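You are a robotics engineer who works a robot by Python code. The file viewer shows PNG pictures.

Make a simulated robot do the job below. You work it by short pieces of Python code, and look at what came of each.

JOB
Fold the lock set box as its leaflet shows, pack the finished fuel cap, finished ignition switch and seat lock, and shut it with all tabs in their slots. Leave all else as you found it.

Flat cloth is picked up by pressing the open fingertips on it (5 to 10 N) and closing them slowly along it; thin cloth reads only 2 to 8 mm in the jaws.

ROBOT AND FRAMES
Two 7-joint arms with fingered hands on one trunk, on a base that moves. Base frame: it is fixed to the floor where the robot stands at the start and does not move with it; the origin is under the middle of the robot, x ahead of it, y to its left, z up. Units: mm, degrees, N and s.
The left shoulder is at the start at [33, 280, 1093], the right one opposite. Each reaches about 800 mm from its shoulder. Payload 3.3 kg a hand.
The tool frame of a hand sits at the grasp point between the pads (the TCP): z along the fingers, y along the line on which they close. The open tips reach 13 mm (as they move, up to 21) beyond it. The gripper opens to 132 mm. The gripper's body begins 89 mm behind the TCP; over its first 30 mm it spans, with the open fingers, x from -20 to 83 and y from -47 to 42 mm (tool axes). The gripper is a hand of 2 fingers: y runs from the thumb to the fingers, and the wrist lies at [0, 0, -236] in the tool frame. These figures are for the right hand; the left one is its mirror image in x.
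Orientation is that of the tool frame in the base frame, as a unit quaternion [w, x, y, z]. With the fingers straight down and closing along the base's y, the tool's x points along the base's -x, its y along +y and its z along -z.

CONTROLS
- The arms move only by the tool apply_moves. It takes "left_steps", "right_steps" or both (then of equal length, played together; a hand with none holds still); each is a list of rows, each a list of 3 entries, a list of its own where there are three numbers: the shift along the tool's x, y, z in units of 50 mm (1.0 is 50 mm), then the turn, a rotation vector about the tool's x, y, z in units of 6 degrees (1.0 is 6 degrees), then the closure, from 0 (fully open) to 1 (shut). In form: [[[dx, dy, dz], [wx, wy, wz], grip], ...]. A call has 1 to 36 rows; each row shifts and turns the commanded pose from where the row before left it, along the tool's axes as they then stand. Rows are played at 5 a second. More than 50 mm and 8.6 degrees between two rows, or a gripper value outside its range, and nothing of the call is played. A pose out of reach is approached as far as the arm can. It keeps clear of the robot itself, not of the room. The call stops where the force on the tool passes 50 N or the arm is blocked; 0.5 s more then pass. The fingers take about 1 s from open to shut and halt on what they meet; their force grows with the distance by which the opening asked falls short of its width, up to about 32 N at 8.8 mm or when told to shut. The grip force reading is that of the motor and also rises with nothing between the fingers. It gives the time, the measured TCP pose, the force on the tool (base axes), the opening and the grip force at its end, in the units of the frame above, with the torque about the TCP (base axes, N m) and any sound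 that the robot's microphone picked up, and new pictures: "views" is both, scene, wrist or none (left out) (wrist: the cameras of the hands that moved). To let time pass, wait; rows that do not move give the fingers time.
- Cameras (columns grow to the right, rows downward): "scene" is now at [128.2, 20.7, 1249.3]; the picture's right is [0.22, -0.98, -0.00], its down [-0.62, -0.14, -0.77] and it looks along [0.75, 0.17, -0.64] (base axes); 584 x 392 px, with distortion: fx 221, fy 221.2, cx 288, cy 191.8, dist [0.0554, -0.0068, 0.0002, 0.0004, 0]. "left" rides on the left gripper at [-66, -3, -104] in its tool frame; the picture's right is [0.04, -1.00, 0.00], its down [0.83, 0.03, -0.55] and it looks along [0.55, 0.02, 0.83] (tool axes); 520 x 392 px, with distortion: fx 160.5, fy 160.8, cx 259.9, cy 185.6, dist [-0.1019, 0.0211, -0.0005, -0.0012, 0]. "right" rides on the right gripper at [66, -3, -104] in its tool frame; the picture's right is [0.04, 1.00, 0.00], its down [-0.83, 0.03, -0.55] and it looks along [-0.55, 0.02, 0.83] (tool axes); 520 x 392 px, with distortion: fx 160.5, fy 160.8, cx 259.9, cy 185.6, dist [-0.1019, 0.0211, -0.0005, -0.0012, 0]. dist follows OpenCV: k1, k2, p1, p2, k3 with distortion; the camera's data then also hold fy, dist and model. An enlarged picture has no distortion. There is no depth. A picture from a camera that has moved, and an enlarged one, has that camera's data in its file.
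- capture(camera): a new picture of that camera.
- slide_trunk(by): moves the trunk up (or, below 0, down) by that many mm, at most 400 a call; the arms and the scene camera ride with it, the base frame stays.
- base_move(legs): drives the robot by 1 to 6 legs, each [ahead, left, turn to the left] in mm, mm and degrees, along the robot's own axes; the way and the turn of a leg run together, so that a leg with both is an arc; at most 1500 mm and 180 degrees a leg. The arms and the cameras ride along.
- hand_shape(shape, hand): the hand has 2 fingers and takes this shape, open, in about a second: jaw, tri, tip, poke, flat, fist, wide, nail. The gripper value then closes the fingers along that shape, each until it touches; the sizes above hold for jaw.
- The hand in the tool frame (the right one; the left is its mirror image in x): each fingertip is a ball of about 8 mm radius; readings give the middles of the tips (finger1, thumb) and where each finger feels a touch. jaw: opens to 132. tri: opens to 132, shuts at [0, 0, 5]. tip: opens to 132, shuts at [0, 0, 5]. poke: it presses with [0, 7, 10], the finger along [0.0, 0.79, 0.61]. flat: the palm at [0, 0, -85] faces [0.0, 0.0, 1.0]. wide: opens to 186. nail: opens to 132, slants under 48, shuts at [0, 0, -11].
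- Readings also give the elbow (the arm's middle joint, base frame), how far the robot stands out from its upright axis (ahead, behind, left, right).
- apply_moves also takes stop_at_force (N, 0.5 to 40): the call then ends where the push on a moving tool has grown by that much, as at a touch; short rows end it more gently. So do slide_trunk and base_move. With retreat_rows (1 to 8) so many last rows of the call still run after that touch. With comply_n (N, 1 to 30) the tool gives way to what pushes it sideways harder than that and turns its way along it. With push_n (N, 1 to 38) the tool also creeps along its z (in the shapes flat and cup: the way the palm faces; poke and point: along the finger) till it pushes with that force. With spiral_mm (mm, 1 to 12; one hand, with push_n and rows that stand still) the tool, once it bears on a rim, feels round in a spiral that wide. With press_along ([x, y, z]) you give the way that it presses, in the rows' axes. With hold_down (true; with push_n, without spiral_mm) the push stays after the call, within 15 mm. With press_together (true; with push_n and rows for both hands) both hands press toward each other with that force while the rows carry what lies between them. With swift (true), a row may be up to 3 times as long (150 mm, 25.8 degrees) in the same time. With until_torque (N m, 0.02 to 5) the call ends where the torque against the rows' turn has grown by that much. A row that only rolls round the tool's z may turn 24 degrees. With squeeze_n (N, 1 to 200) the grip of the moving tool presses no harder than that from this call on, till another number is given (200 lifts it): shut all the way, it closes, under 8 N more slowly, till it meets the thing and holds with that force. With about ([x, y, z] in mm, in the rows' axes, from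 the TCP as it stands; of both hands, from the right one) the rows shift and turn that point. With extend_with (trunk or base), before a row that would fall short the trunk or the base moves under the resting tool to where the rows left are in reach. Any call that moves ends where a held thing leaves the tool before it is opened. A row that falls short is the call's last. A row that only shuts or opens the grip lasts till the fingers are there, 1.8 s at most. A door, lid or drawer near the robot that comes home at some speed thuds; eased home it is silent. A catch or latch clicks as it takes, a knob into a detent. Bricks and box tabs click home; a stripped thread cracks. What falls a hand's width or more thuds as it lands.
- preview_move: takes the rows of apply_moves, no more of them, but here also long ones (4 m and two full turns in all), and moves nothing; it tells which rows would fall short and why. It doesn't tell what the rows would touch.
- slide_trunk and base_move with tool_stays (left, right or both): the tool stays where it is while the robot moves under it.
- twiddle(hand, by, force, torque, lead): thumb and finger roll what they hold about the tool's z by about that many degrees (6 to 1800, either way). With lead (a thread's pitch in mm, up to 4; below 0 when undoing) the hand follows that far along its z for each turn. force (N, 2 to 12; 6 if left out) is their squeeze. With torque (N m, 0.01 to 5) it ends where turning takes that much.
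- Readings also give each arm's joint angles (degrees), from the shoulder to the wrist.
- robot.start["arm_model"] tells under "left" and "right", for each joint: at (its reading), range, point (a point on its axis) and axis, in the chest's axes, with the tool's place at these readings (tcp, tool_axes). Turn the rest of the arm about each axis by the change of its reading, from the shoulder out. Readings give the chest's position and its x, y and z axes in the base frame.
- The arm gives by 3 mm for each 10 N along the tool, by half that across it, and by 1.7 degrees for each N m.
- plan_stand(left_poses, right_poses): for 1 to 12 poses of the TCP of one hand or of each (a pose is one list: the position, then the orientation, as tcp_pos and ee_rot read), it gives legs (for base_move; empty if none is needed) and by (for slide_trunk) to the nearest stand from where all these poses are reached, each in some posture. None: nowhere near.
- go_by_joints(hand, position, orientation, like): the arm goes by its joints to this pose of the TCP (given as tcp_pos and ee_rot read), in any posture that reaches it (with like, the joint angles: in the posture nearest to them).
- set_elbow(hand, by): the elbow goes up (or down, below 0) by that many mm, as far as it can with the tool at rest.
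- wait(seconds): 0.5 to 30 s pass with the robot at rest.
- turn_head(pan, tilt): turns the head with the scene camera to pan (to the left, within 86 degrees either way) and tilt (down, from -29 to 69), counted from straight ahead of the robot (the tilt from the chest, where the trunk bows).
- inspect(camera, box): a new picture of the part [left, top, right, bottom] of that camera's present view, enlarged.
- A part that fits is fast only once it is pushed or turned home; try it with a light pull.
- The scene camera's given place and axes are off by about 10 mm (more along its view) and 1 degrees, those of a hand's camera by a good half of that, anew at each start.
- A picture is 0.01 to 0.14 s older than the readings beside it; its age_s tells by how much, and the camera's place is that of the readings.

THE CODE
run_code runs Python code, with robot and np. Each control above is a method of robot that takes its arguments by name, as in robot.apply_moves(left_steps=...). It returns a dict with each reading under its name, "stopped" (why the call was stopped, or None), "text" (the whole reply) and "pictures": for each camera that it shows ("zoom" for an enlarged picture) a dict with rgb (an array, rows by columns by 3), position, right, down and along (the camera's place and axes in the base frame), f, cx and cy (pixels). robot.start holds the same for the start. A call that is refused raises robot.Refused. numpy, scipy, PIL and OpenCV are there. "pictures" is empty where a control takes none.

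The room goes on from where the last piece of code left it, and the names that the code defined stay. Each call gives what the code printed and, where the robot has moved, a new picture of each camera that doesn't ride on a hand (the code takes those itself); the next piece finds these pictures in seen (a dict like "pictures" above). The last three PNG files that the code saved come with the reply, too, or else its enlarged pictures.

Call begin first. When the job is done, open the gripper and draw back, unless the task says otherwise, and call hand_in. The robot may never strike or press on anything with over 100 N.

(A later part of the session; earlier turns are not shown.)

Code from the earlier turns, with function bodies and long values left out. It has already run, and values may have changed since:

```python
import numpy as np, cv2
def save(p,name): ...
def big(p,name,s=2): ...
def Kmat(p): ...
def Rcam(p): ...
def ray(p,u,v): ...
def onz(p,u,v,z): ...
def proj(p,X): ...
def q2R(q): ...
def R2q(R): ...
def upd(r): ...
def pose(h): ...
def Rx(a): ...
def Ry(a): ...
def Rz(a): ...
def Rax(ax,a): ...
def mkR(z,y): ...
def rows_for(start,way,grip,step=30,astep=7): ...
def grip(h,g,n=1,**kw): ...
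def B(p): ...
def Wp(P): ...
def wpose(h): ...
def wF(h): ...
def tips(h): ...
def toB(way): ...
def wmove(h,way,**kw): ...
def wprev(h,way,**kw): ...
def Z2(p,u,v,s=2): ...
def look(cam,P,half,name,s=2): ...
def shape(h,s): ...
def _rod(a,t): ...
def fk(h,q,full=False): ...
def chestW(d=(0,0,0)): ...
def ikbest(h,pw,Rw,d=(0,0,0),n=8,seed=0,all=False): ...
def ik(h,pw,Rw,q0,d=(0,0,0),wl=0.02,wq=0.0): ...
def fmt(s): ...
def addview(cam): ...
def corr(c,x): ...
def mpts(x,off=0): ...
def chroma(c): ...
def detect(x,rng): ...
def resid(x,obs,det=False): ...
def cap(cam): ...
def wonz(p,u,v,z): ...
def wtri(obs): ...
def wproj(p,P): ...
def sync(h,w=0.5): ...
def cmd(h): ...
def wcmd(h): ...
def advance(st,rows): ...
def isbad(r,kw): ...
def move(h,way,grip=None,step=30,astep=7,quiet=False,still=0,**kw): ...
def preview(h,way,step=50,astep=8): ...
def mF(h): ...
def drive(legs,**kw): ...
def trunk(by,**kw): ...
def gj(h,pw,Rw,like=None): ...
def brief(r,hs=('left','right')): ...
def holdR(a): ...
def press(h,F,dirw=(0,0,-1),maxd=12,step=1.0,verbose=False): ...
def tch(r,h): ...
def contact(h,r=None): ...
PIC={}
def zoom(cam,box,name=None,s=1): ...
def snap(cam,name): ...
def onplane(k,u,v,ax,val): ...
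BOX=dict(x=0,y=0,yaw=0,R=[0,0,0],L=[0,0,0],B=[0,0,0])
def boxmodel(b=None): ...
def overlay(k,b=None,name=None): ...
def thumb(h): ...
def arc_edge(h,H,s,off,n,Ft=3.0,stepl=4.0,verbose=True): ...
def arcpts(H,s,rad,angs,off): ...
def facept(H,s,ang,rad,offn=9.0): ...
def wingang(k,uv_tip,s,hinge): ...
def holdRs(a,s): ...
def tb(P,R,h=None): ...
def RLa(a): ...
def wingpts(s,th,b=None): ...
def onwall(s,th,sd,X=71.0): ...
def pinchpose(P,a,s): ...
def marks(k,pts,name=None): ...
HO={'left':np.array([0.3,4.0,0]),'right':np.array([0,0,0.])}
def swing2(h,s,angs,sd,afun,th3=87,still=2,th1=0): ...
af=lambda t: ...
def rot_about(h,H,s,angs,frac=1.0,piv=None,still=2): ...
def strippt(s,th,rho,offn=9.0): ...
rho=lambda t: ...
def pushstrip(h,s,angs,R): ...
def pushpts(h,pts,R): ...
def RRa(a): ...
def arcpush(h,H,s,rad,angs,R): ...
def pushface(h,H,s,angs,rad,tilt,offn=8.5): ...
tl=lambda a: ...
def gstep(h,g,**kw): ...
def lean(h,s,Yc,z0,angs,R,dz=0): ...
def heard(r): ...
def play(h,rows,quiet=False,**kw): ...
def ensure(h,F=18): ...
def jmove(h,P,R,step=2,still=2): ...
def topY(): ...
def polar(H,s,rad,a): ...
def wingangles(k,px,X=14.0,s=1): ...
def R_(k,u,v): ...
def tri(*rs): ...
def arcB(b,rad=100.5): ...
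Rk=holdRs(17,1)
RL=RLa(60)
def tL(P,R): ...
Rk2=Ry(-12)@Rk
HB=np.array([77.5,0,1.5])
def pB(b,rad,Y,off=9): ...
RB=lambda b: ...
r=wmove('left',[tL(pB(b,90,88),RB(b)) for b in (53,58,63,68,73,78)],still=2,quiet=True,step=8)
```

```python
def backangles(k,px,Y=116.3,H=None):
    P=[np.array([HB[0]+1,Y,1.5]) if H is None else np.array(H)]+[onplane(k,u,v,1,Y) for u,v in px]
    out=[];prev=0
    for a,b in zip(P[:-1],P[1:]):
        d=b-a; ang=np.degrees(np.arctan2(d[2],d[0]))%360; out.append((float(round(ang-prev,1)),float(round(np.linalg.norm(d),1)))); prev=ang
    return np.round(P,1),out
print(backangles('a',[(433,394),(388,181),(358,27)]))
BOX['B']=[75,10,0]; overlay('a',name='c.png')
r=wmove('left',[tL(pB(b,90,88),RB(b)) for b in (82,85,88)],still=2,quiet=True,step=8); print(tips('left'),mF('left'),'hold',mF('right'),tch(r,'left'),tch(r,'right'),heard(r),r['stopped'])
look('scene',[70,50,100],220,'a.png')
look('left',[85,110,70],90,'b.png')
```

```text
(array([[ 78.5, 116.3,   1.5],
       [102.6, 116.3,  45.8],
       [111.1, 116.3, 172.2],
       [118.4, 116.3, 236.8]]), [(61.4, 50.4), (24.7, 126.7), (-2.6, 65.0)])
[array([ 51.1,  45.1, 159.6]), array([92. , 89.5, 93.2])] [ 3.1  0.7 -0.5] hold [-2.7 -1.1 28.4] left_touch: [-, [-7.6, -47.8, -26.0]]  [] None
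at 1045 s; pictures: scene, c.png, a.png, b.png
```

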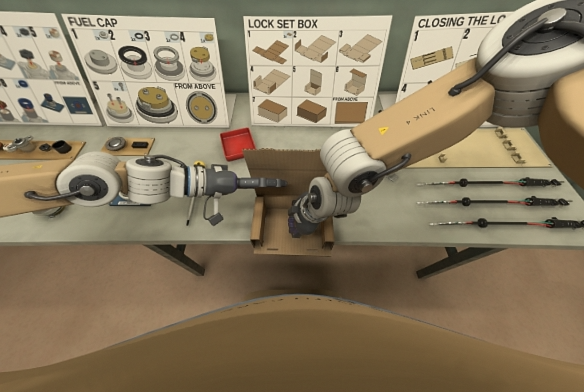

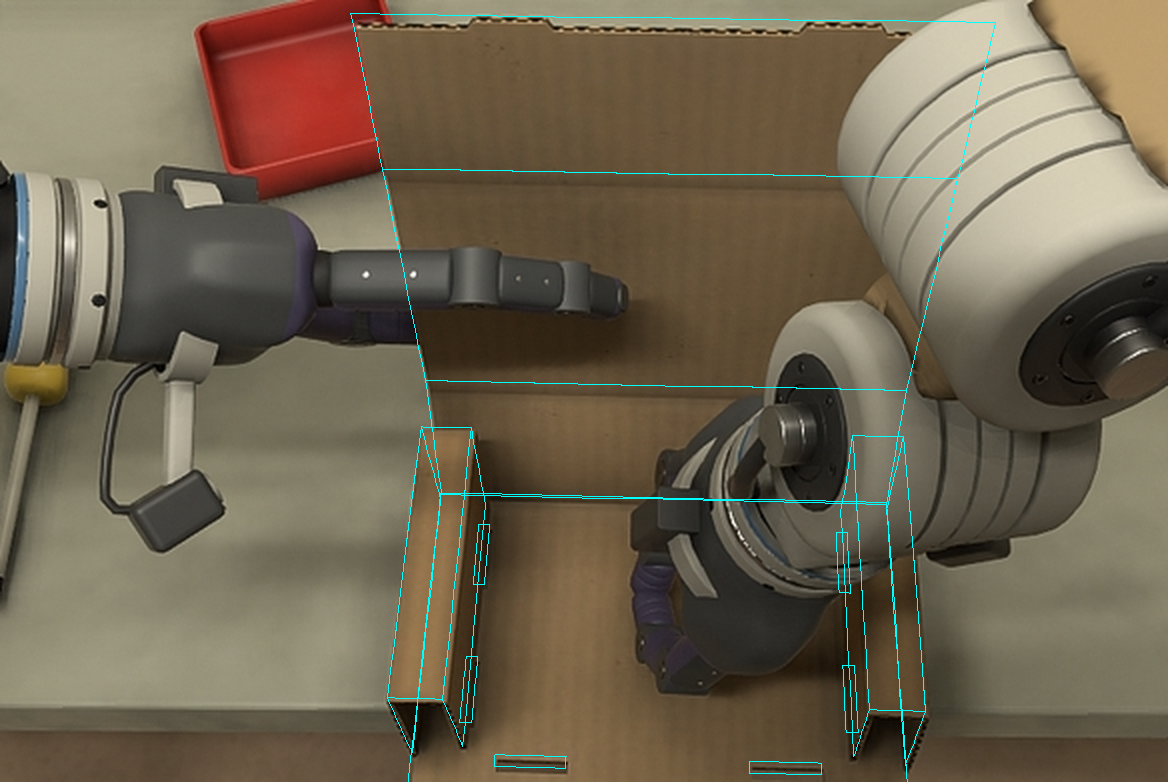

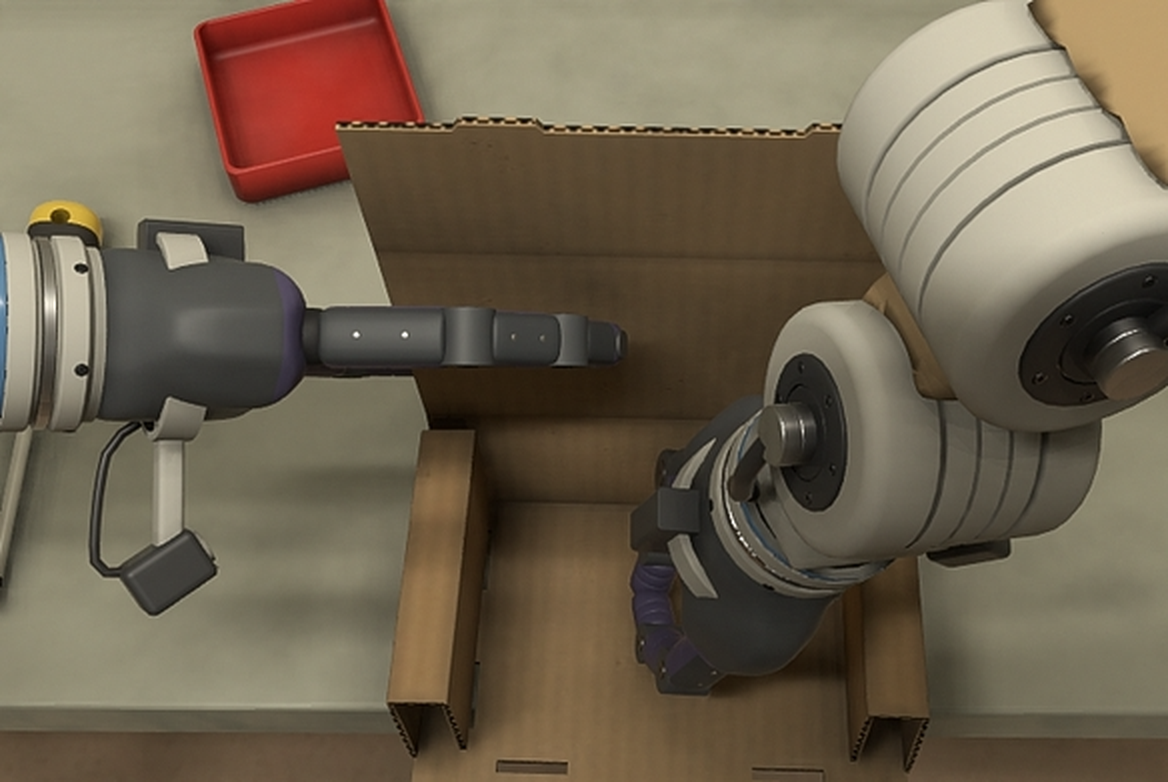

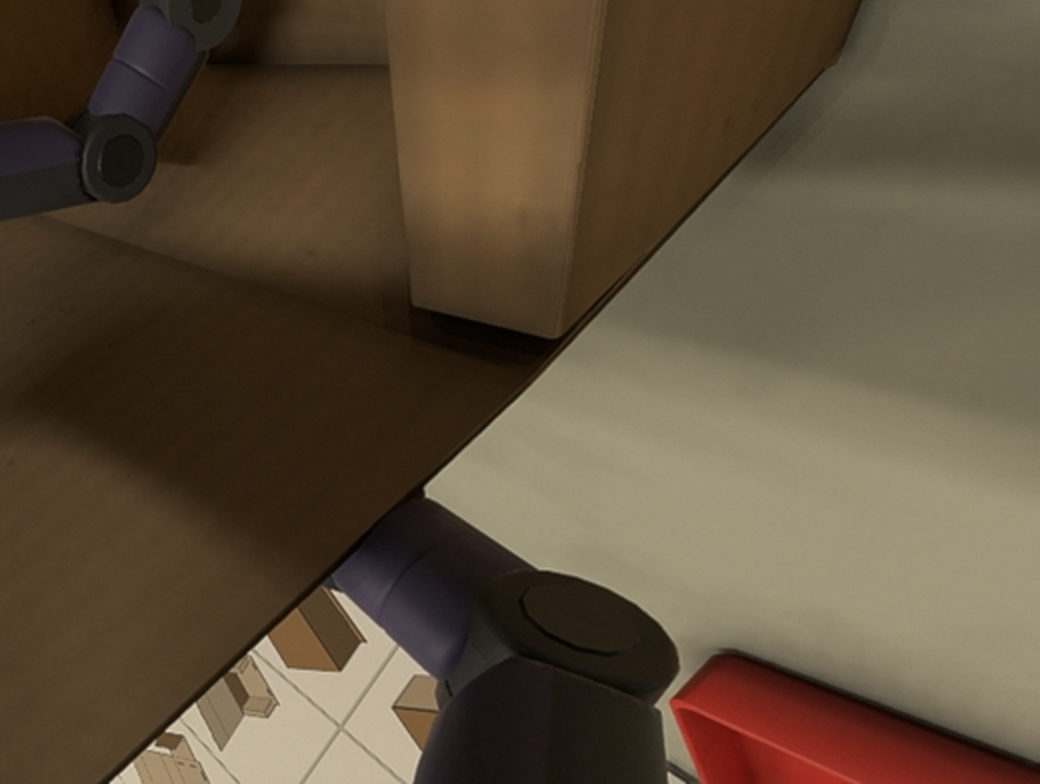

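```python
for b in (91,93.5,95.5,97):
    r=wmove('left',[tL(pB(b,88,88),RB(88))],still=2,quiet=True,step=8); print(b,tips('left'),mF('left'),'hold',mF('right'),tch(r,'left'),tch(r,'right'),heard(r),r['stopped'])
    if mF('left')[0]>5: break
look('scene',[70,50,100],220,'a.png')
look('left',[76,110,60],60,'b.png')
```

```text
91 [array([ 47.8,  44.8, 160.1]), array([87.9, 88.4, 94.1])] [3.4 1.1 0.8] hold [-2.7 -0.9 27.6] left_touch: [-, [-7.6, -48.0, -25.2]]  [] None
93.5 [array([ 42.4,  43.6, 158.7]), array([82.9, 88. , 91.8])] [3.1 1.8 0.7] hold [-3.  -1.5 27.7] left_touch: [-, [-8.0, -48.0, -26.7]]  [] None
95.5 [array([ 41.2,  45. , 159.2]), array([82.2, 89.2, 92.5])] [5. 0. 1.] hold [-2.8 -0.8 27.7] left_touch: [-, [-7.1, -48.2, -24.9]]  [] None
97 [array([ 37.9,  45. , 158.8]), array([79.1, 89.1, 92.1])] [ 6.  -0.2  0.5] hold [-3.3 -0.5 27.6] left_touch: [-, [-7.1, -49.3, -25.0]]  [] None
at 1048 s; pictures: scene, a.png, b.png
```

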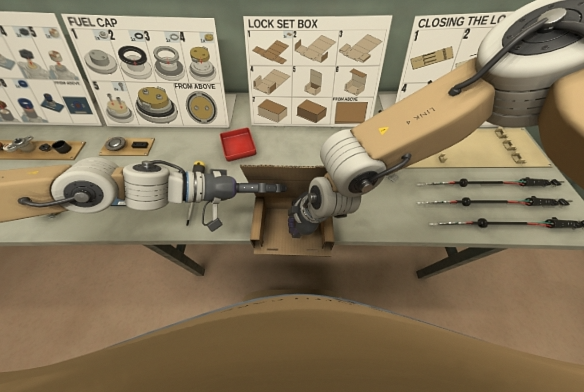

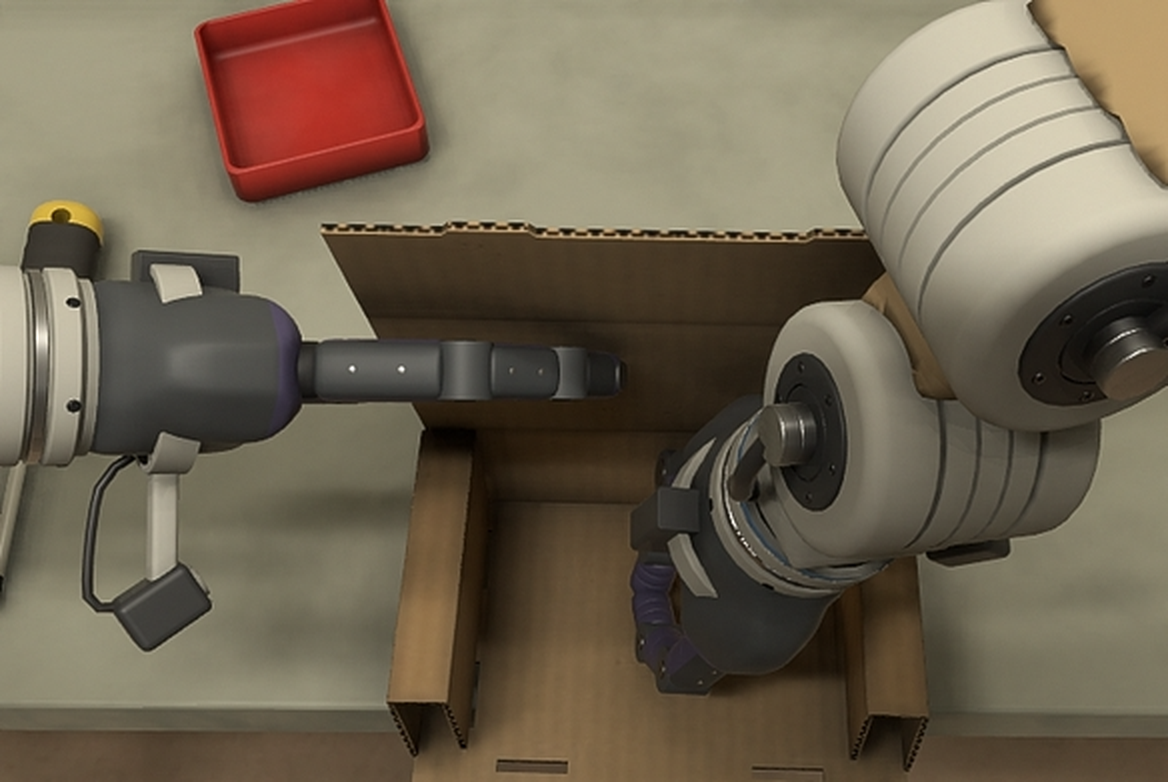

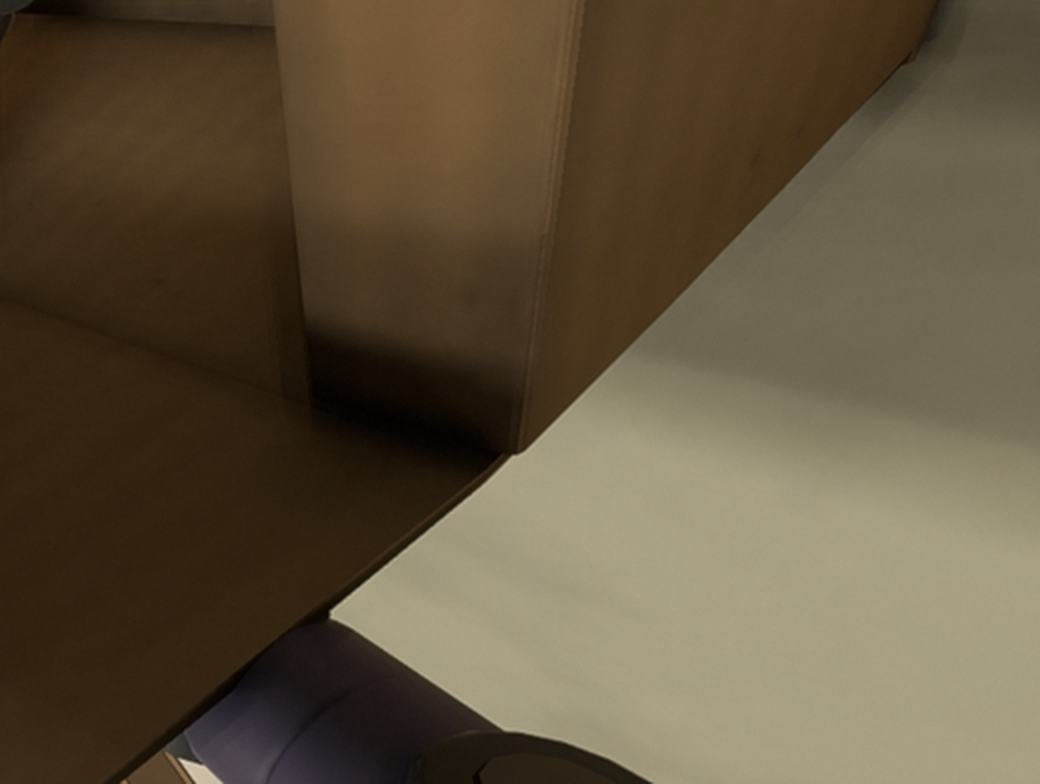

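```python
for t in (3,7):
    r=upd(robot.wait(seconds=t)); print(mF('left'),heard(r))
for bs in ([94,91],[87,83],[78,73],[68,62]):
    r=wmove('left',[tL(pB(b,88,88),RB(max(b,70))) for b in bs],still=2,quiet=True,step=8); print(bs[-1],tips('left')[1],mF('left'),'hold',mF('right'),tch(r,'left'),heard(r),r['stopped'])
    if np.linalg.norm(mF('left'))<0.5: break
look('scene',[70,50,100],220,'a.png')
look('left',[85,110,70],90,'b.png')
```

```text
[ 6.2  0.6 -0.2] []
[ 6.   0.7 -0. ] []
91 [86.6 85.9 89.3] [1.3 0.5 0.5] hold [-2.4 -0.9 27.5] left_touch: [-, [-8.1, -47.6, -28.0]] [] None
83 [98.3 87.7 86.9] [-0.   0.1  0.1] hold [-2.8 -0.6 27.4]  [] None
at 1061 s; pictures: scene, a.png, b.png
```

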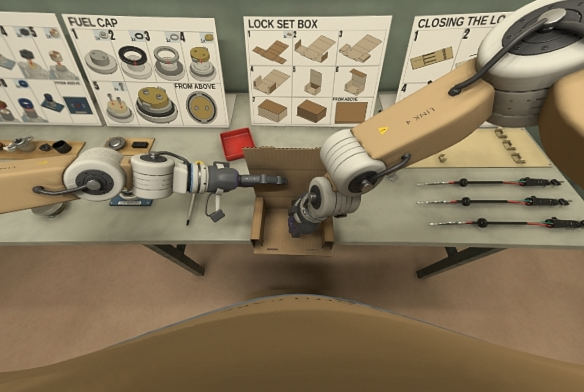

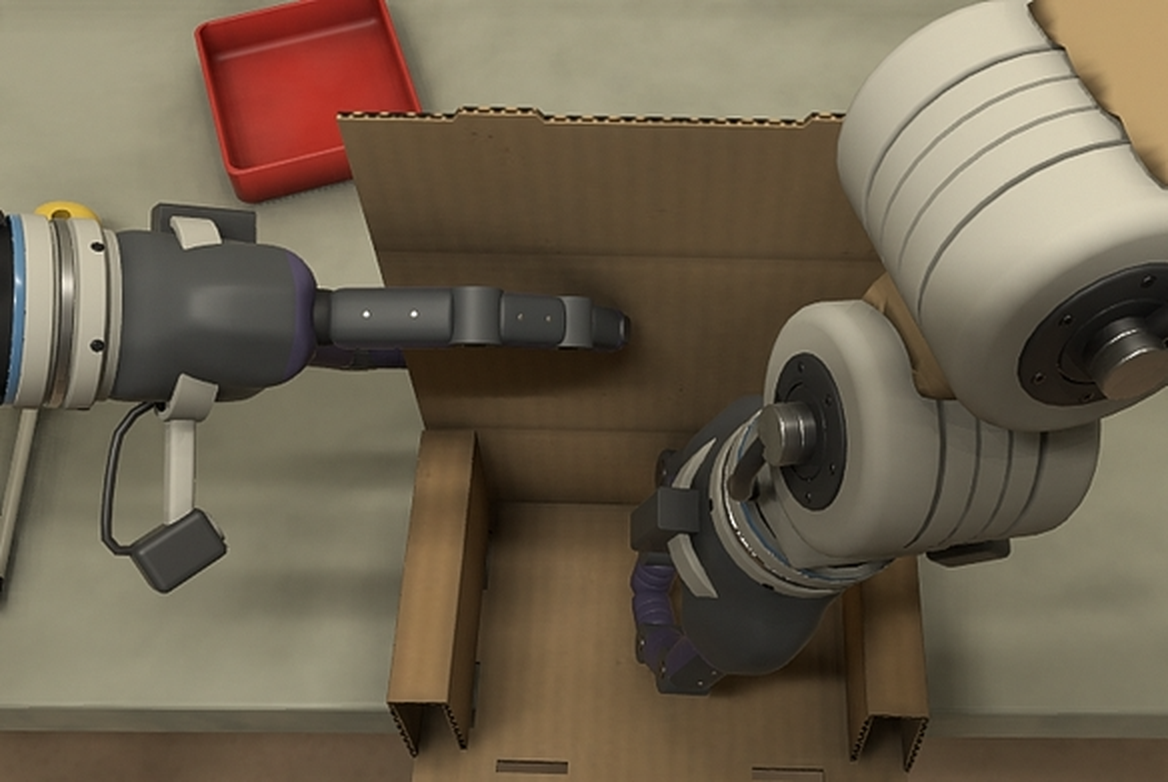

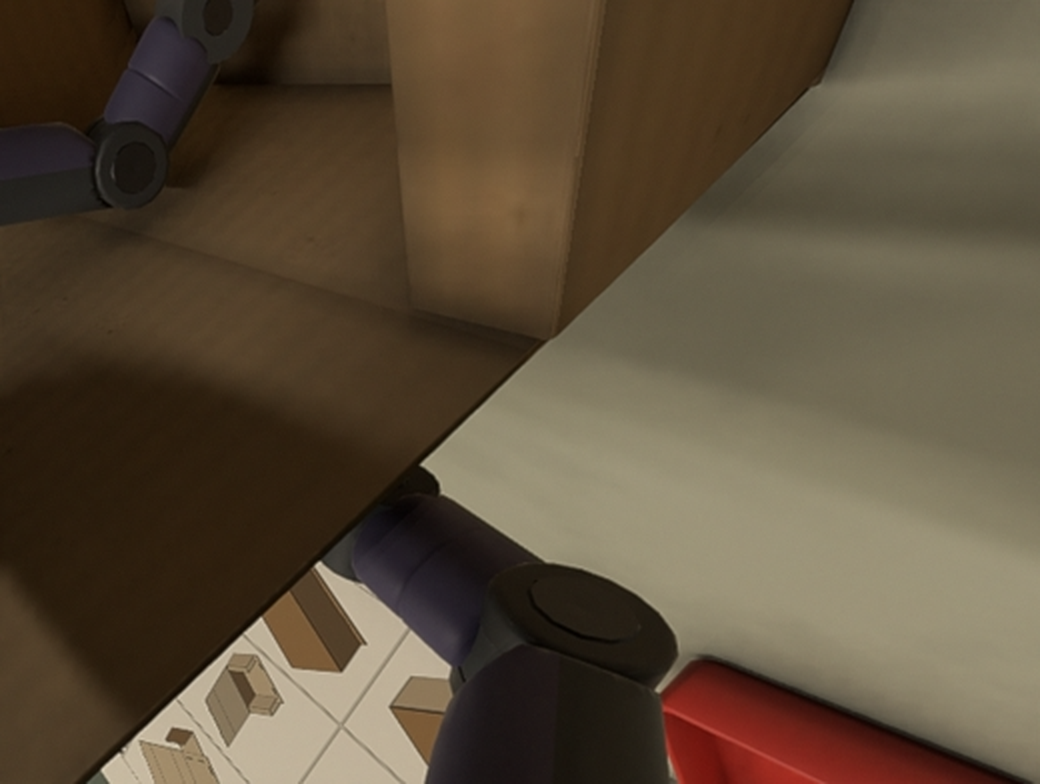

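```python
r=wmove('left',[tL([100,130,90],RB(83)),tL([100,190,110],RB(83))],still=1,quiet=True,step=12); print(r['stopped'],heard(r))
pr,_=wcmd('right'); pm=wpose('right')[0]; print(pr,pm)
r=wmove('right',[([pm[0],pm[1]-1.5,pm[2]+1],Rk2)],still=2,quiet=True,step=2); print(mF('right'),heard(r),r['stopped'])
r=wmove('right',[([pm[0],pm[1]-1.5,pm[2]+8],Rk2),([15,20,45],Rk2)],still=2,quiet=True,step=4); print(mF('right'),heard(r),r['stopped'])
r=wmove('right',[([5,20,110],Rk2),([5,-100,130],holdRs(30,1))],still=2,quiet=True); print(heard(r),r['stopped'])
r=upd(robot.wait(seconds=2))
BOX.update(x=-56.5,y=21.5,yaw=-1.1); BOX['B']=[90,0,0]
look('scene',[40,25,110],200,'a.png'); overlay('a')
look('left',[75,115,130],130,'b.png'); overlay('b')
```

```text
None []
[24.  23.   4.9] [24.  25.4 13.7]
[-0.1 -0.6  4.8] [] None
[-0.1 -0.1 -0. ] [] None
[] None
at 1072 s; pictures: scene, a.png, b.png
```

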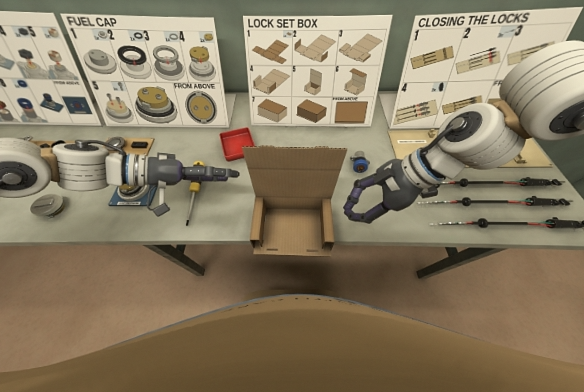

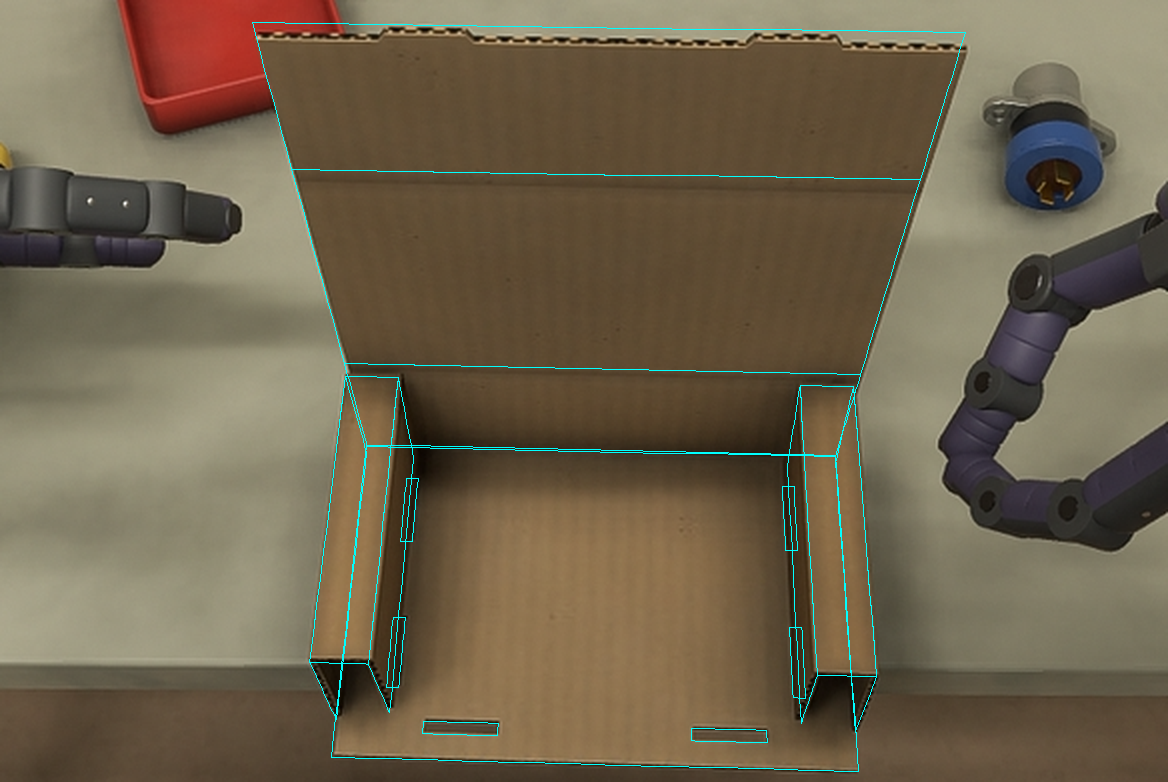

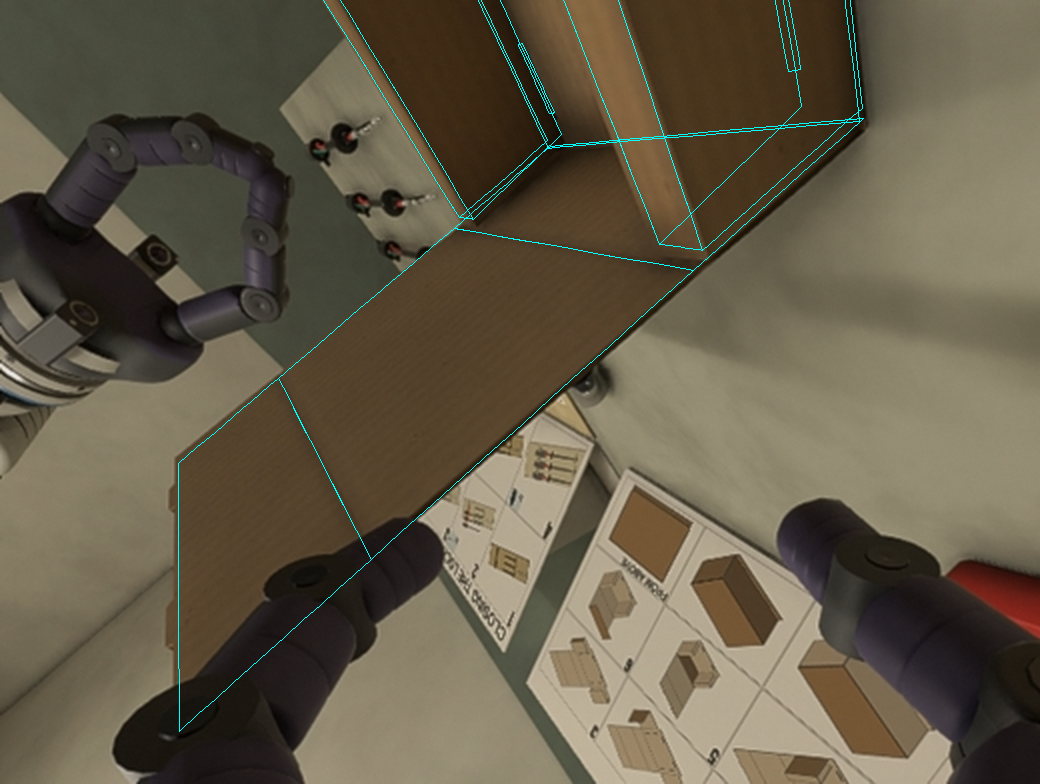

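```python
Rw=holdRs(30,1)
r=grip('right',0.7,n=3,quiet=True)
r=wmove('right',[([28,-68,110],Rw),([28,-68,88],Rw)],still=2,quiet=True); print(tips('right'),mF('right'),r['stopped'])
look('scene',[30,-60,65],70,'a.png'); overlay('a')
C=np.array([73.5,0,186.])
def flappose(phi,Y,a=26,b=58,d=9.5,Cc=None):
    Cc=C if Cc is None else Cc
    f=np.radians(phi); u=np.array([-np.sin(f),0,np.cos(f)]); n=np.array([-np.cos(f),0,-np.sin(f)])
    A=Cc+a*u+d*n; B=Cc+b*u-d*n; y=(B-A)/np.linalg.norm(B-A); z=np.array([0,-1.,0])
    R=np.column_stack([np.cross(y,z),y,z]); P=(A+B)/2; P[1]=Y+5
    return P,R
x=wprev('left',[([90,190,200],RLa(75)),flappose(0,150),flappose(0,106)]+[flappose(p,106) for p in range(10,130,10)])
```

```text
[array([  0.8, -64. ,  82.9]), array([ 55.8, -64. ,  82.7])] [ 0.5  0.  -0.3] None
every row is in reach
left fingertips at the last pose, as now bent (base frame): [[576.0, 175.0, 966.0], [665.0, 182.0, 965.0]]
at 1075 s; pictures: scene, a.png
```

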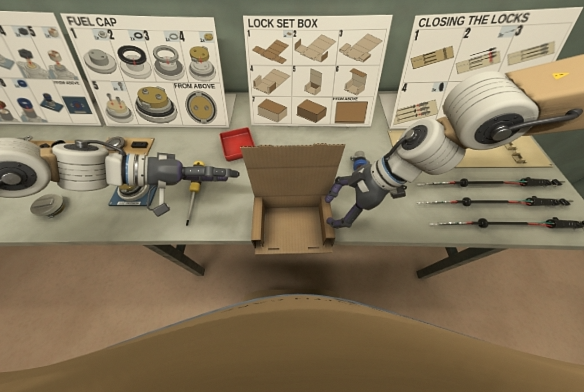

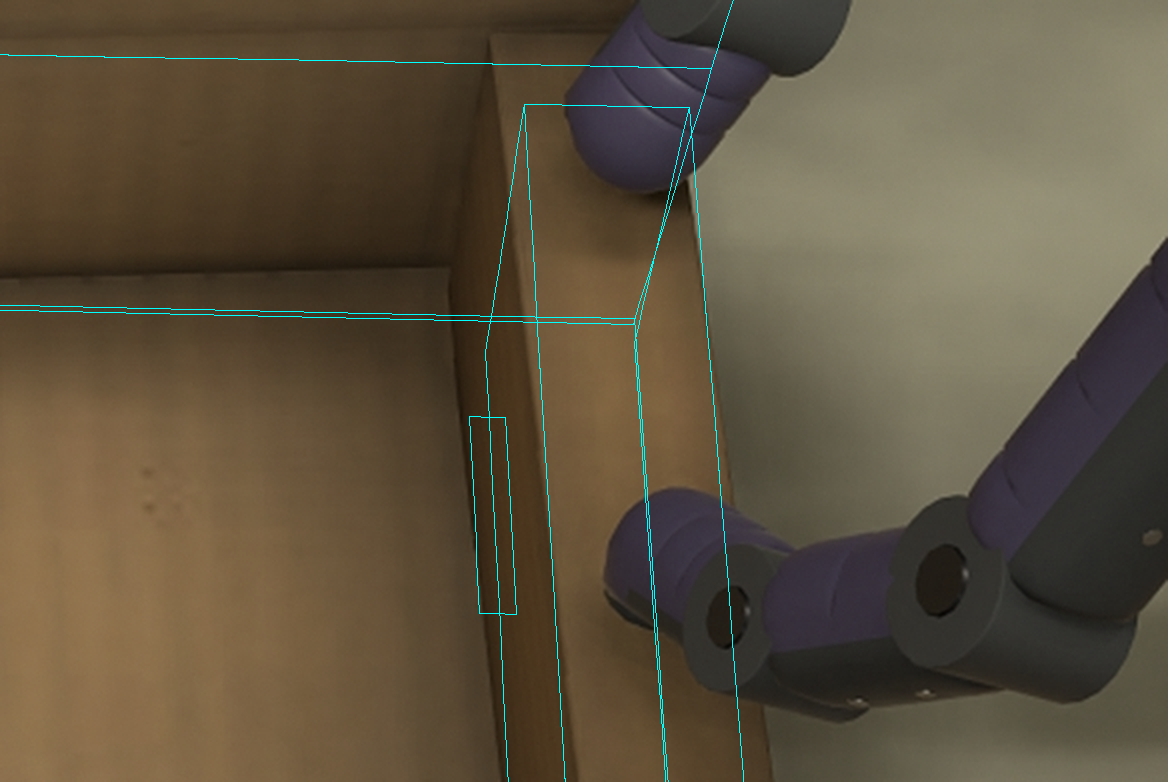

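```python
r=wmove('right',[([24,-74,92],Rw),([10,-74,92],Rw)],still=2,quiet=True,step=8); print(tips('right'),mF('right'),r['stopped'],heard(r))
look('scene',[20,25,40],150,'a.png')
look('right',[20,-60,60],90,'b.png')
```

```text
[array([-17. , -69.9,  87.5]), array([ 38. , -69.9,  87.4])] [-0.3  0.2  0.2] None []
at 1076 s; pictures: scene, a.png, b.png
```

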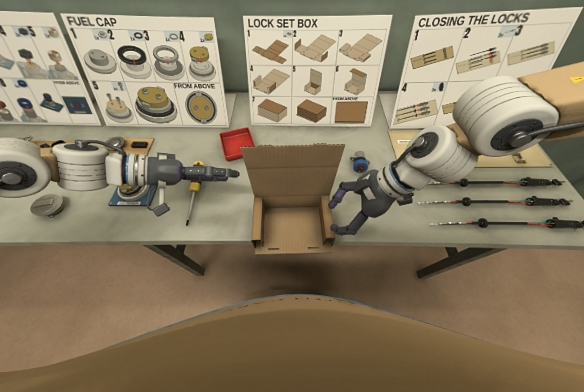

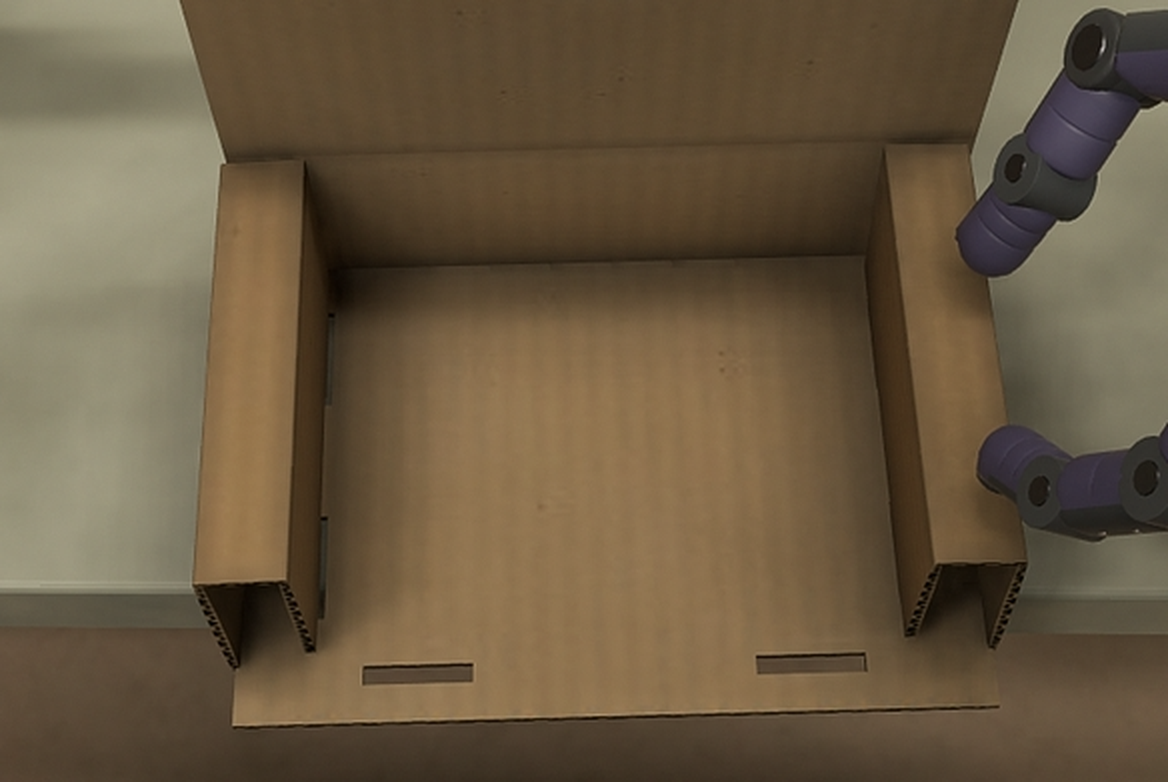

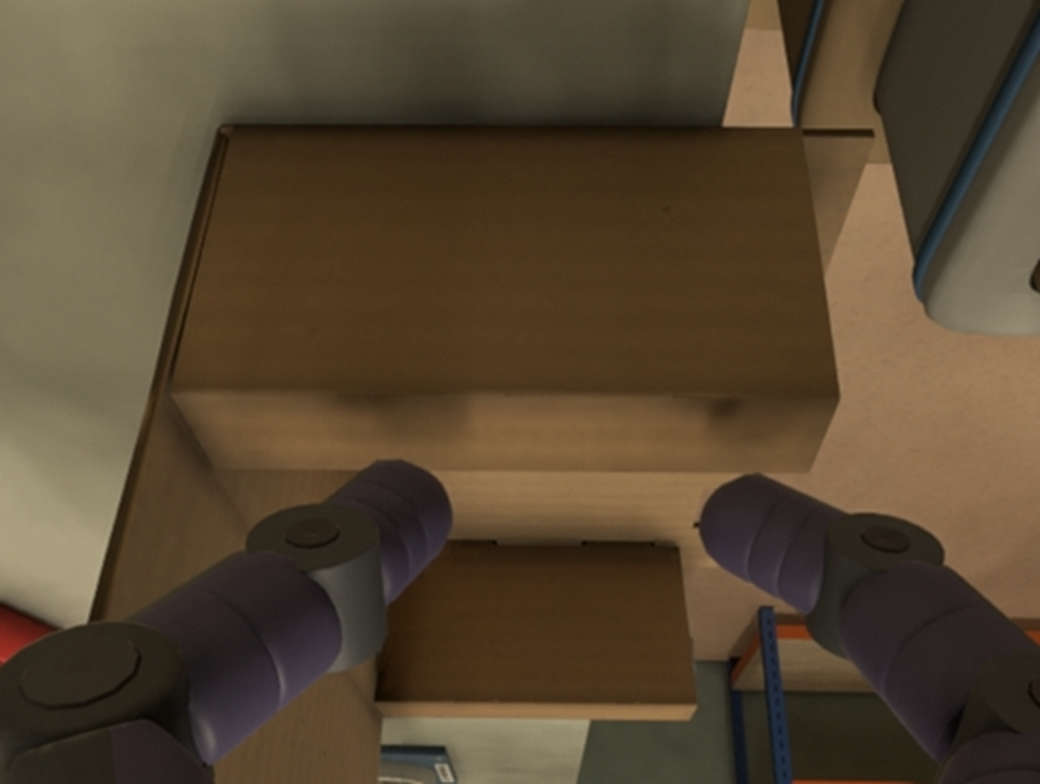

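```python
def fitbox(k,pl,pr_):
    a=onplane(k,*pl,2,3); b=onplane(k,*pr_,2,3); m=(a+b)/2; d=a-b
    BOX.update(x=round(float(m[0]),1),y=round(float(m[1]),1),yaw=round(float(np.degrees(np.arctan2(-d[0],d[1]))),2)); print(BOX,'width',np.linalg.norm(d))
def bw(p): return Rz(BOX['yaw'])@np.array(p,float)+[BOX['x'],BOX['y'],0]
fitbox('a',(232,725),(999,705))
Rw=Rz(BOX['yaw'])@holdRs(36,1)
r=grip('right',0.84,n=3,quiet=True)
ph=bw([66,-86.5,65.7])-Rw@np.array([5,0,15.])+HO['right']; print(ph)
r=wmove('right',[(ph+[0,-2,10],Rw),(ph+[0,0,3],Rw)],still=2,quiet=True,step=6); print(tips('right'),mF('right'),r['stopped'],heard(r))
r=press('right',10,step=1.5)
look('scene',[20,25,100],200,'a.png'); overlay('a')
look('right',[20,-60,60],90,'b.png')
```

```text
{'x': -51.2, 'y': 17.0, 'yaw': 1.92, 'R': [92, 88, 92], 'L': [90, 90, 90], 'B': [90, 0, 0]} width 192.57975340169065
[ 17.8 -70.5  80.8]
[array([ -0.2, -66.3,  79.9]), array([ 35.7, -65.3,  79.7])] [ 0.2 -0.2  0.1] None []
R t 1083.5 W [ 18.7 -68.4  81.5] z [-0.02, 0.59, -0.81] y [-1.0, -0.03, -0.0] F [-1.2 -0.1 10.7] w 22.7 gf 0.1 J [93, 39, -119, 119, -29, -2, -18] tips [ -0.7 -65.8  77. ] [ 36.6 -65.7  77.8]
   > right_touch: [[5.0, 17.7, 14.3], [5.5, -21.6, 14.6]]
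at 1084 s; pictures: scene, a.png, b.png
```

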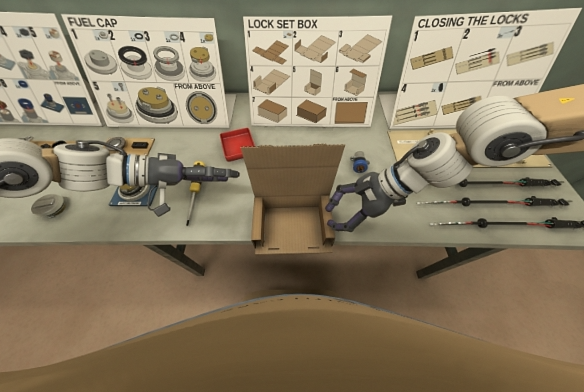

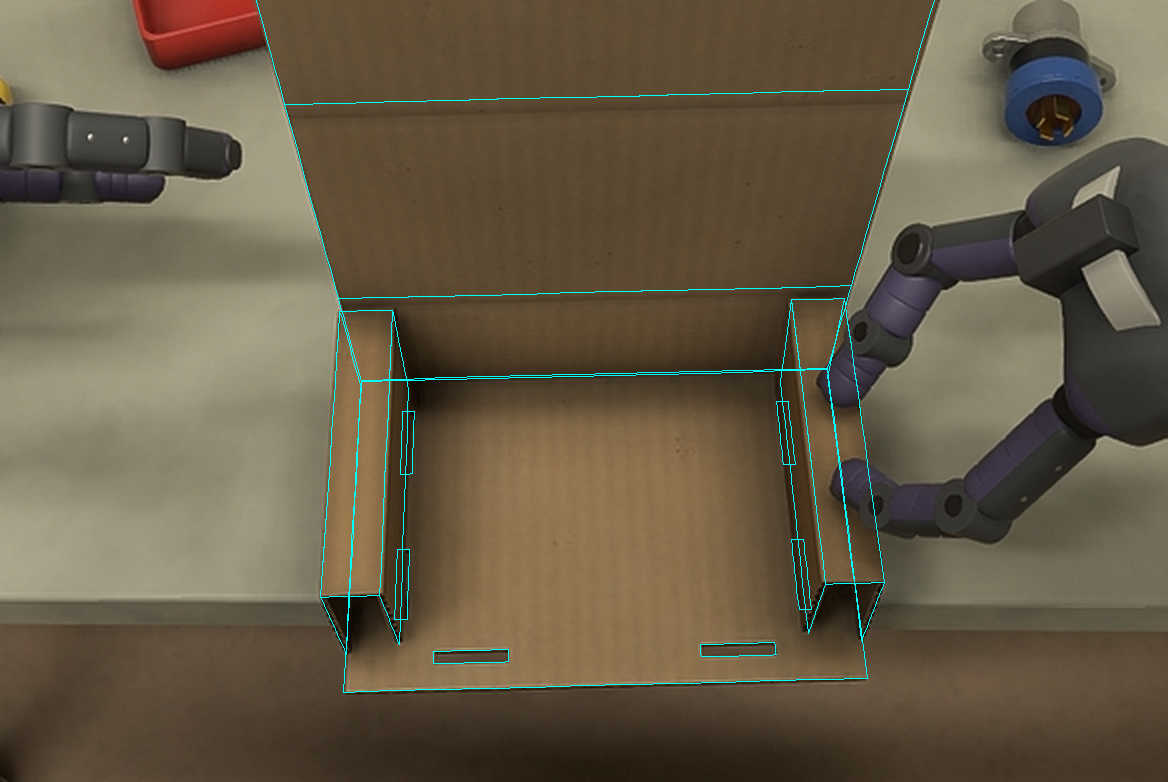

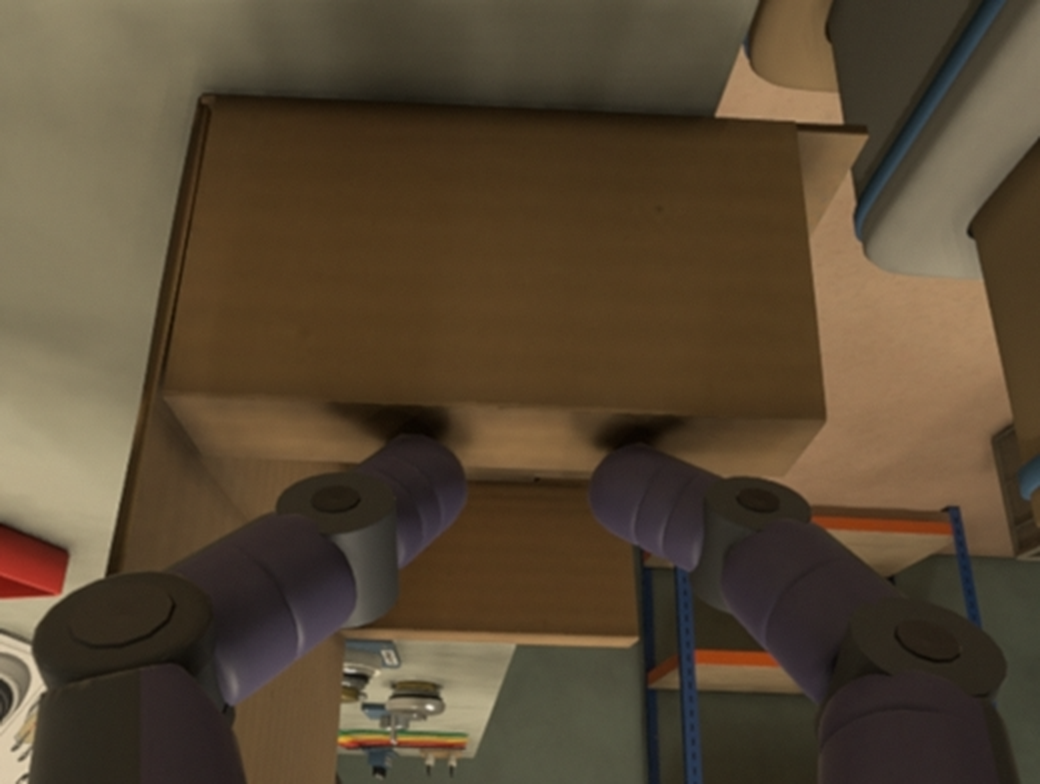

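```python
r=press('right',17,step=1.0)
C=np.array([74.5,0,184.])
r=grip('left',0.80,n=2,quiet=True)
r=wmove('left',[([90,190,200],RLa(75)),flappose(0,160,d=14)],still=2,quiet=True); print(tips('left'),r['stopped'],mF('right'))
look('scene',[70,110,215],70,'a.png'); overlay('a')
look('left',[74,118,215],60,'b.png'); overlay('b')
```

```text
R t 1087.9 W [ 16.7 -67.7  80.2] z [-0.02, 0.59, -0.81] y [-1.0, -0.04, -0.01] F [-2.4  1.8 18. ] w 21.1 gf 0.0 J [93, 39, -119, 119, -29, -2, -19] tips [ -2.1 -65.8  76.3] [ 35.5 -64.3  76.2]
   > right_touch: [[5.1, 16.4, 14.4], [4.9, -20.9, 14.2]]
[array([ 90.5, 160. , 241.4]), array([ 61.9, 159.2, 209. ])] None [-1.7  1.7 17.6]
at 1093 s; pictures: scene, a.png, b.png
```

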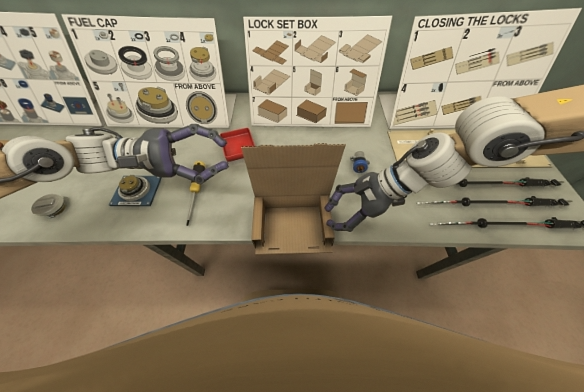

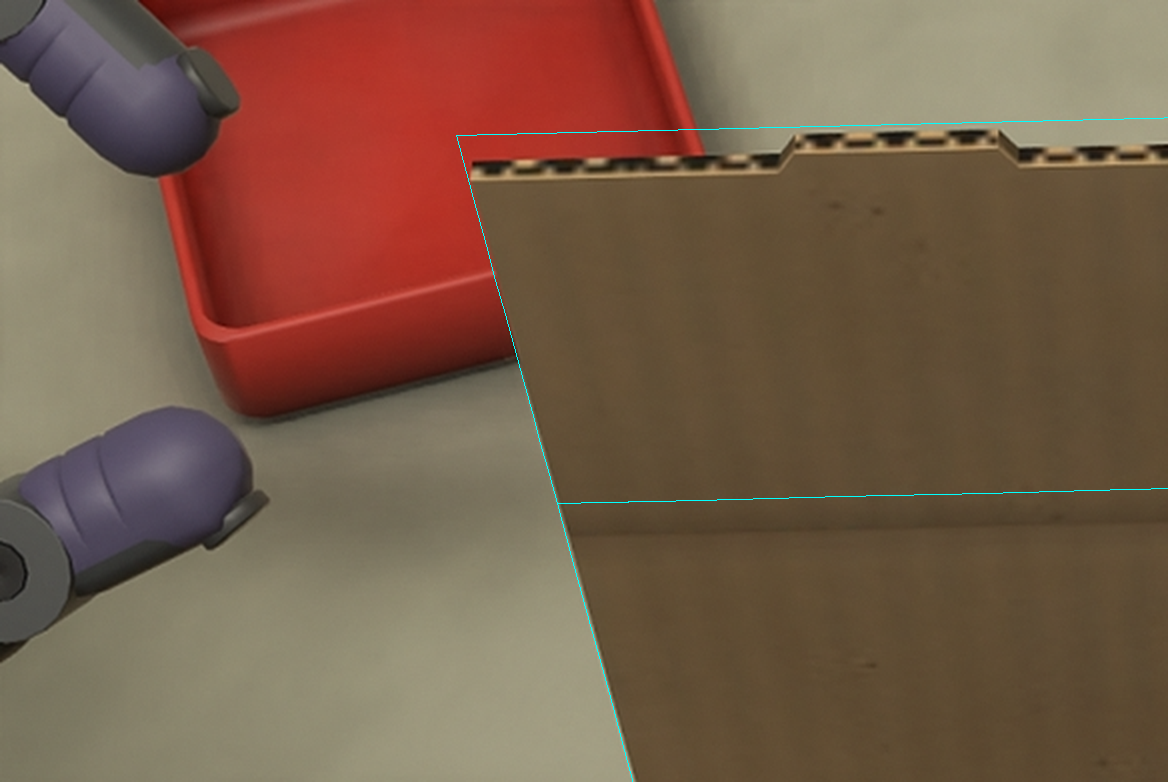

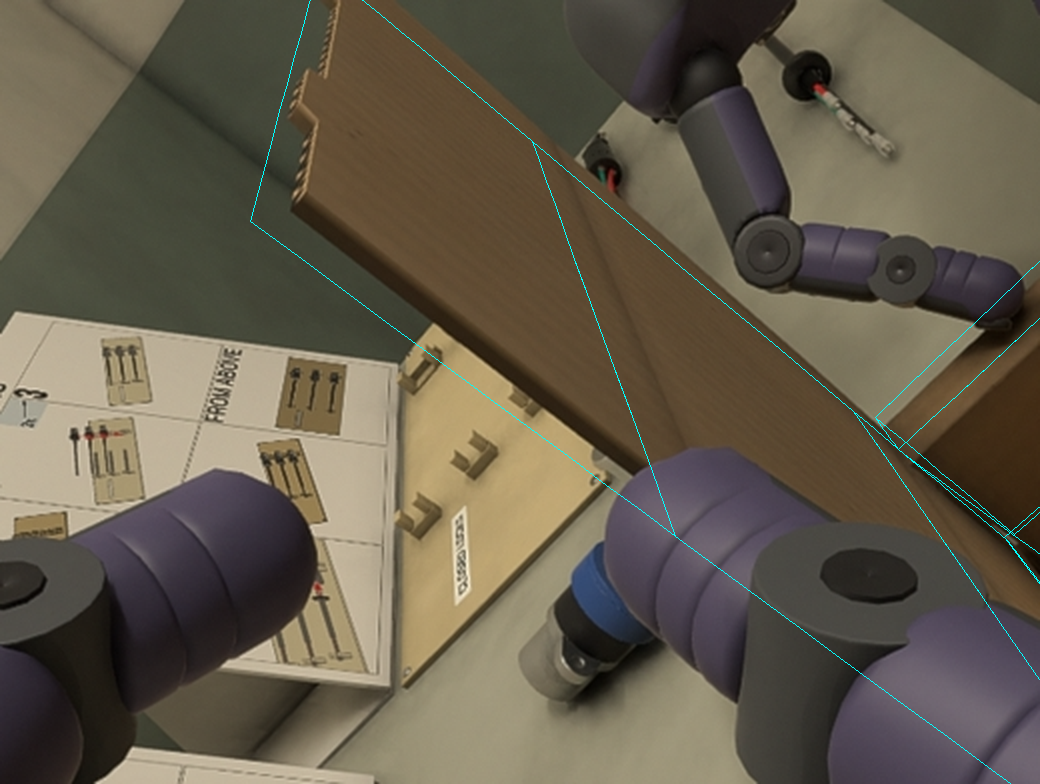

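```python
print('corner',tri(R_('a',470,181),R_('b',300,205)))
print('crease',tri(R_('a',567,535),R_('b',700,492)))
print('tab',tri(R_('a',778,174),R_('b',318,124)))
for Y in (118.3,121.5): print(Y,onplane('b',296,209,1,Y),onplane('b',698,496,1,Y),onplane('a',470,171,1,Y),onplane('a',567,535,1,Y))
print(wproj(PIC['a'],np.array(tips('left')))*2)
```

```text
corner (array([ 71.3, 116.8, 248.3]), [0.3, 0.3])
crease (array([ 69.7, 116.3, 188.1]), [0.1, 0.1])
tab (array([ 71.9,  83.1, 248.4]), [0.7, 0.7])
118.3 [ 71.3 118.3 248.4] [ 69.6 118.3 188.9] [ 76.9 118.3 244.4] [ 76.  118.3 180.1]
121.5 [ 70.3 121.5 248.8] [ 68.6 121.5 190.6] [ 86.7 121.5 234. ] [ 85.8 121.5 167.5]
[[123.1 100.1]
 [162.9 477.5]]
at 1093 s; pictures: none, as the robot has not moved
```

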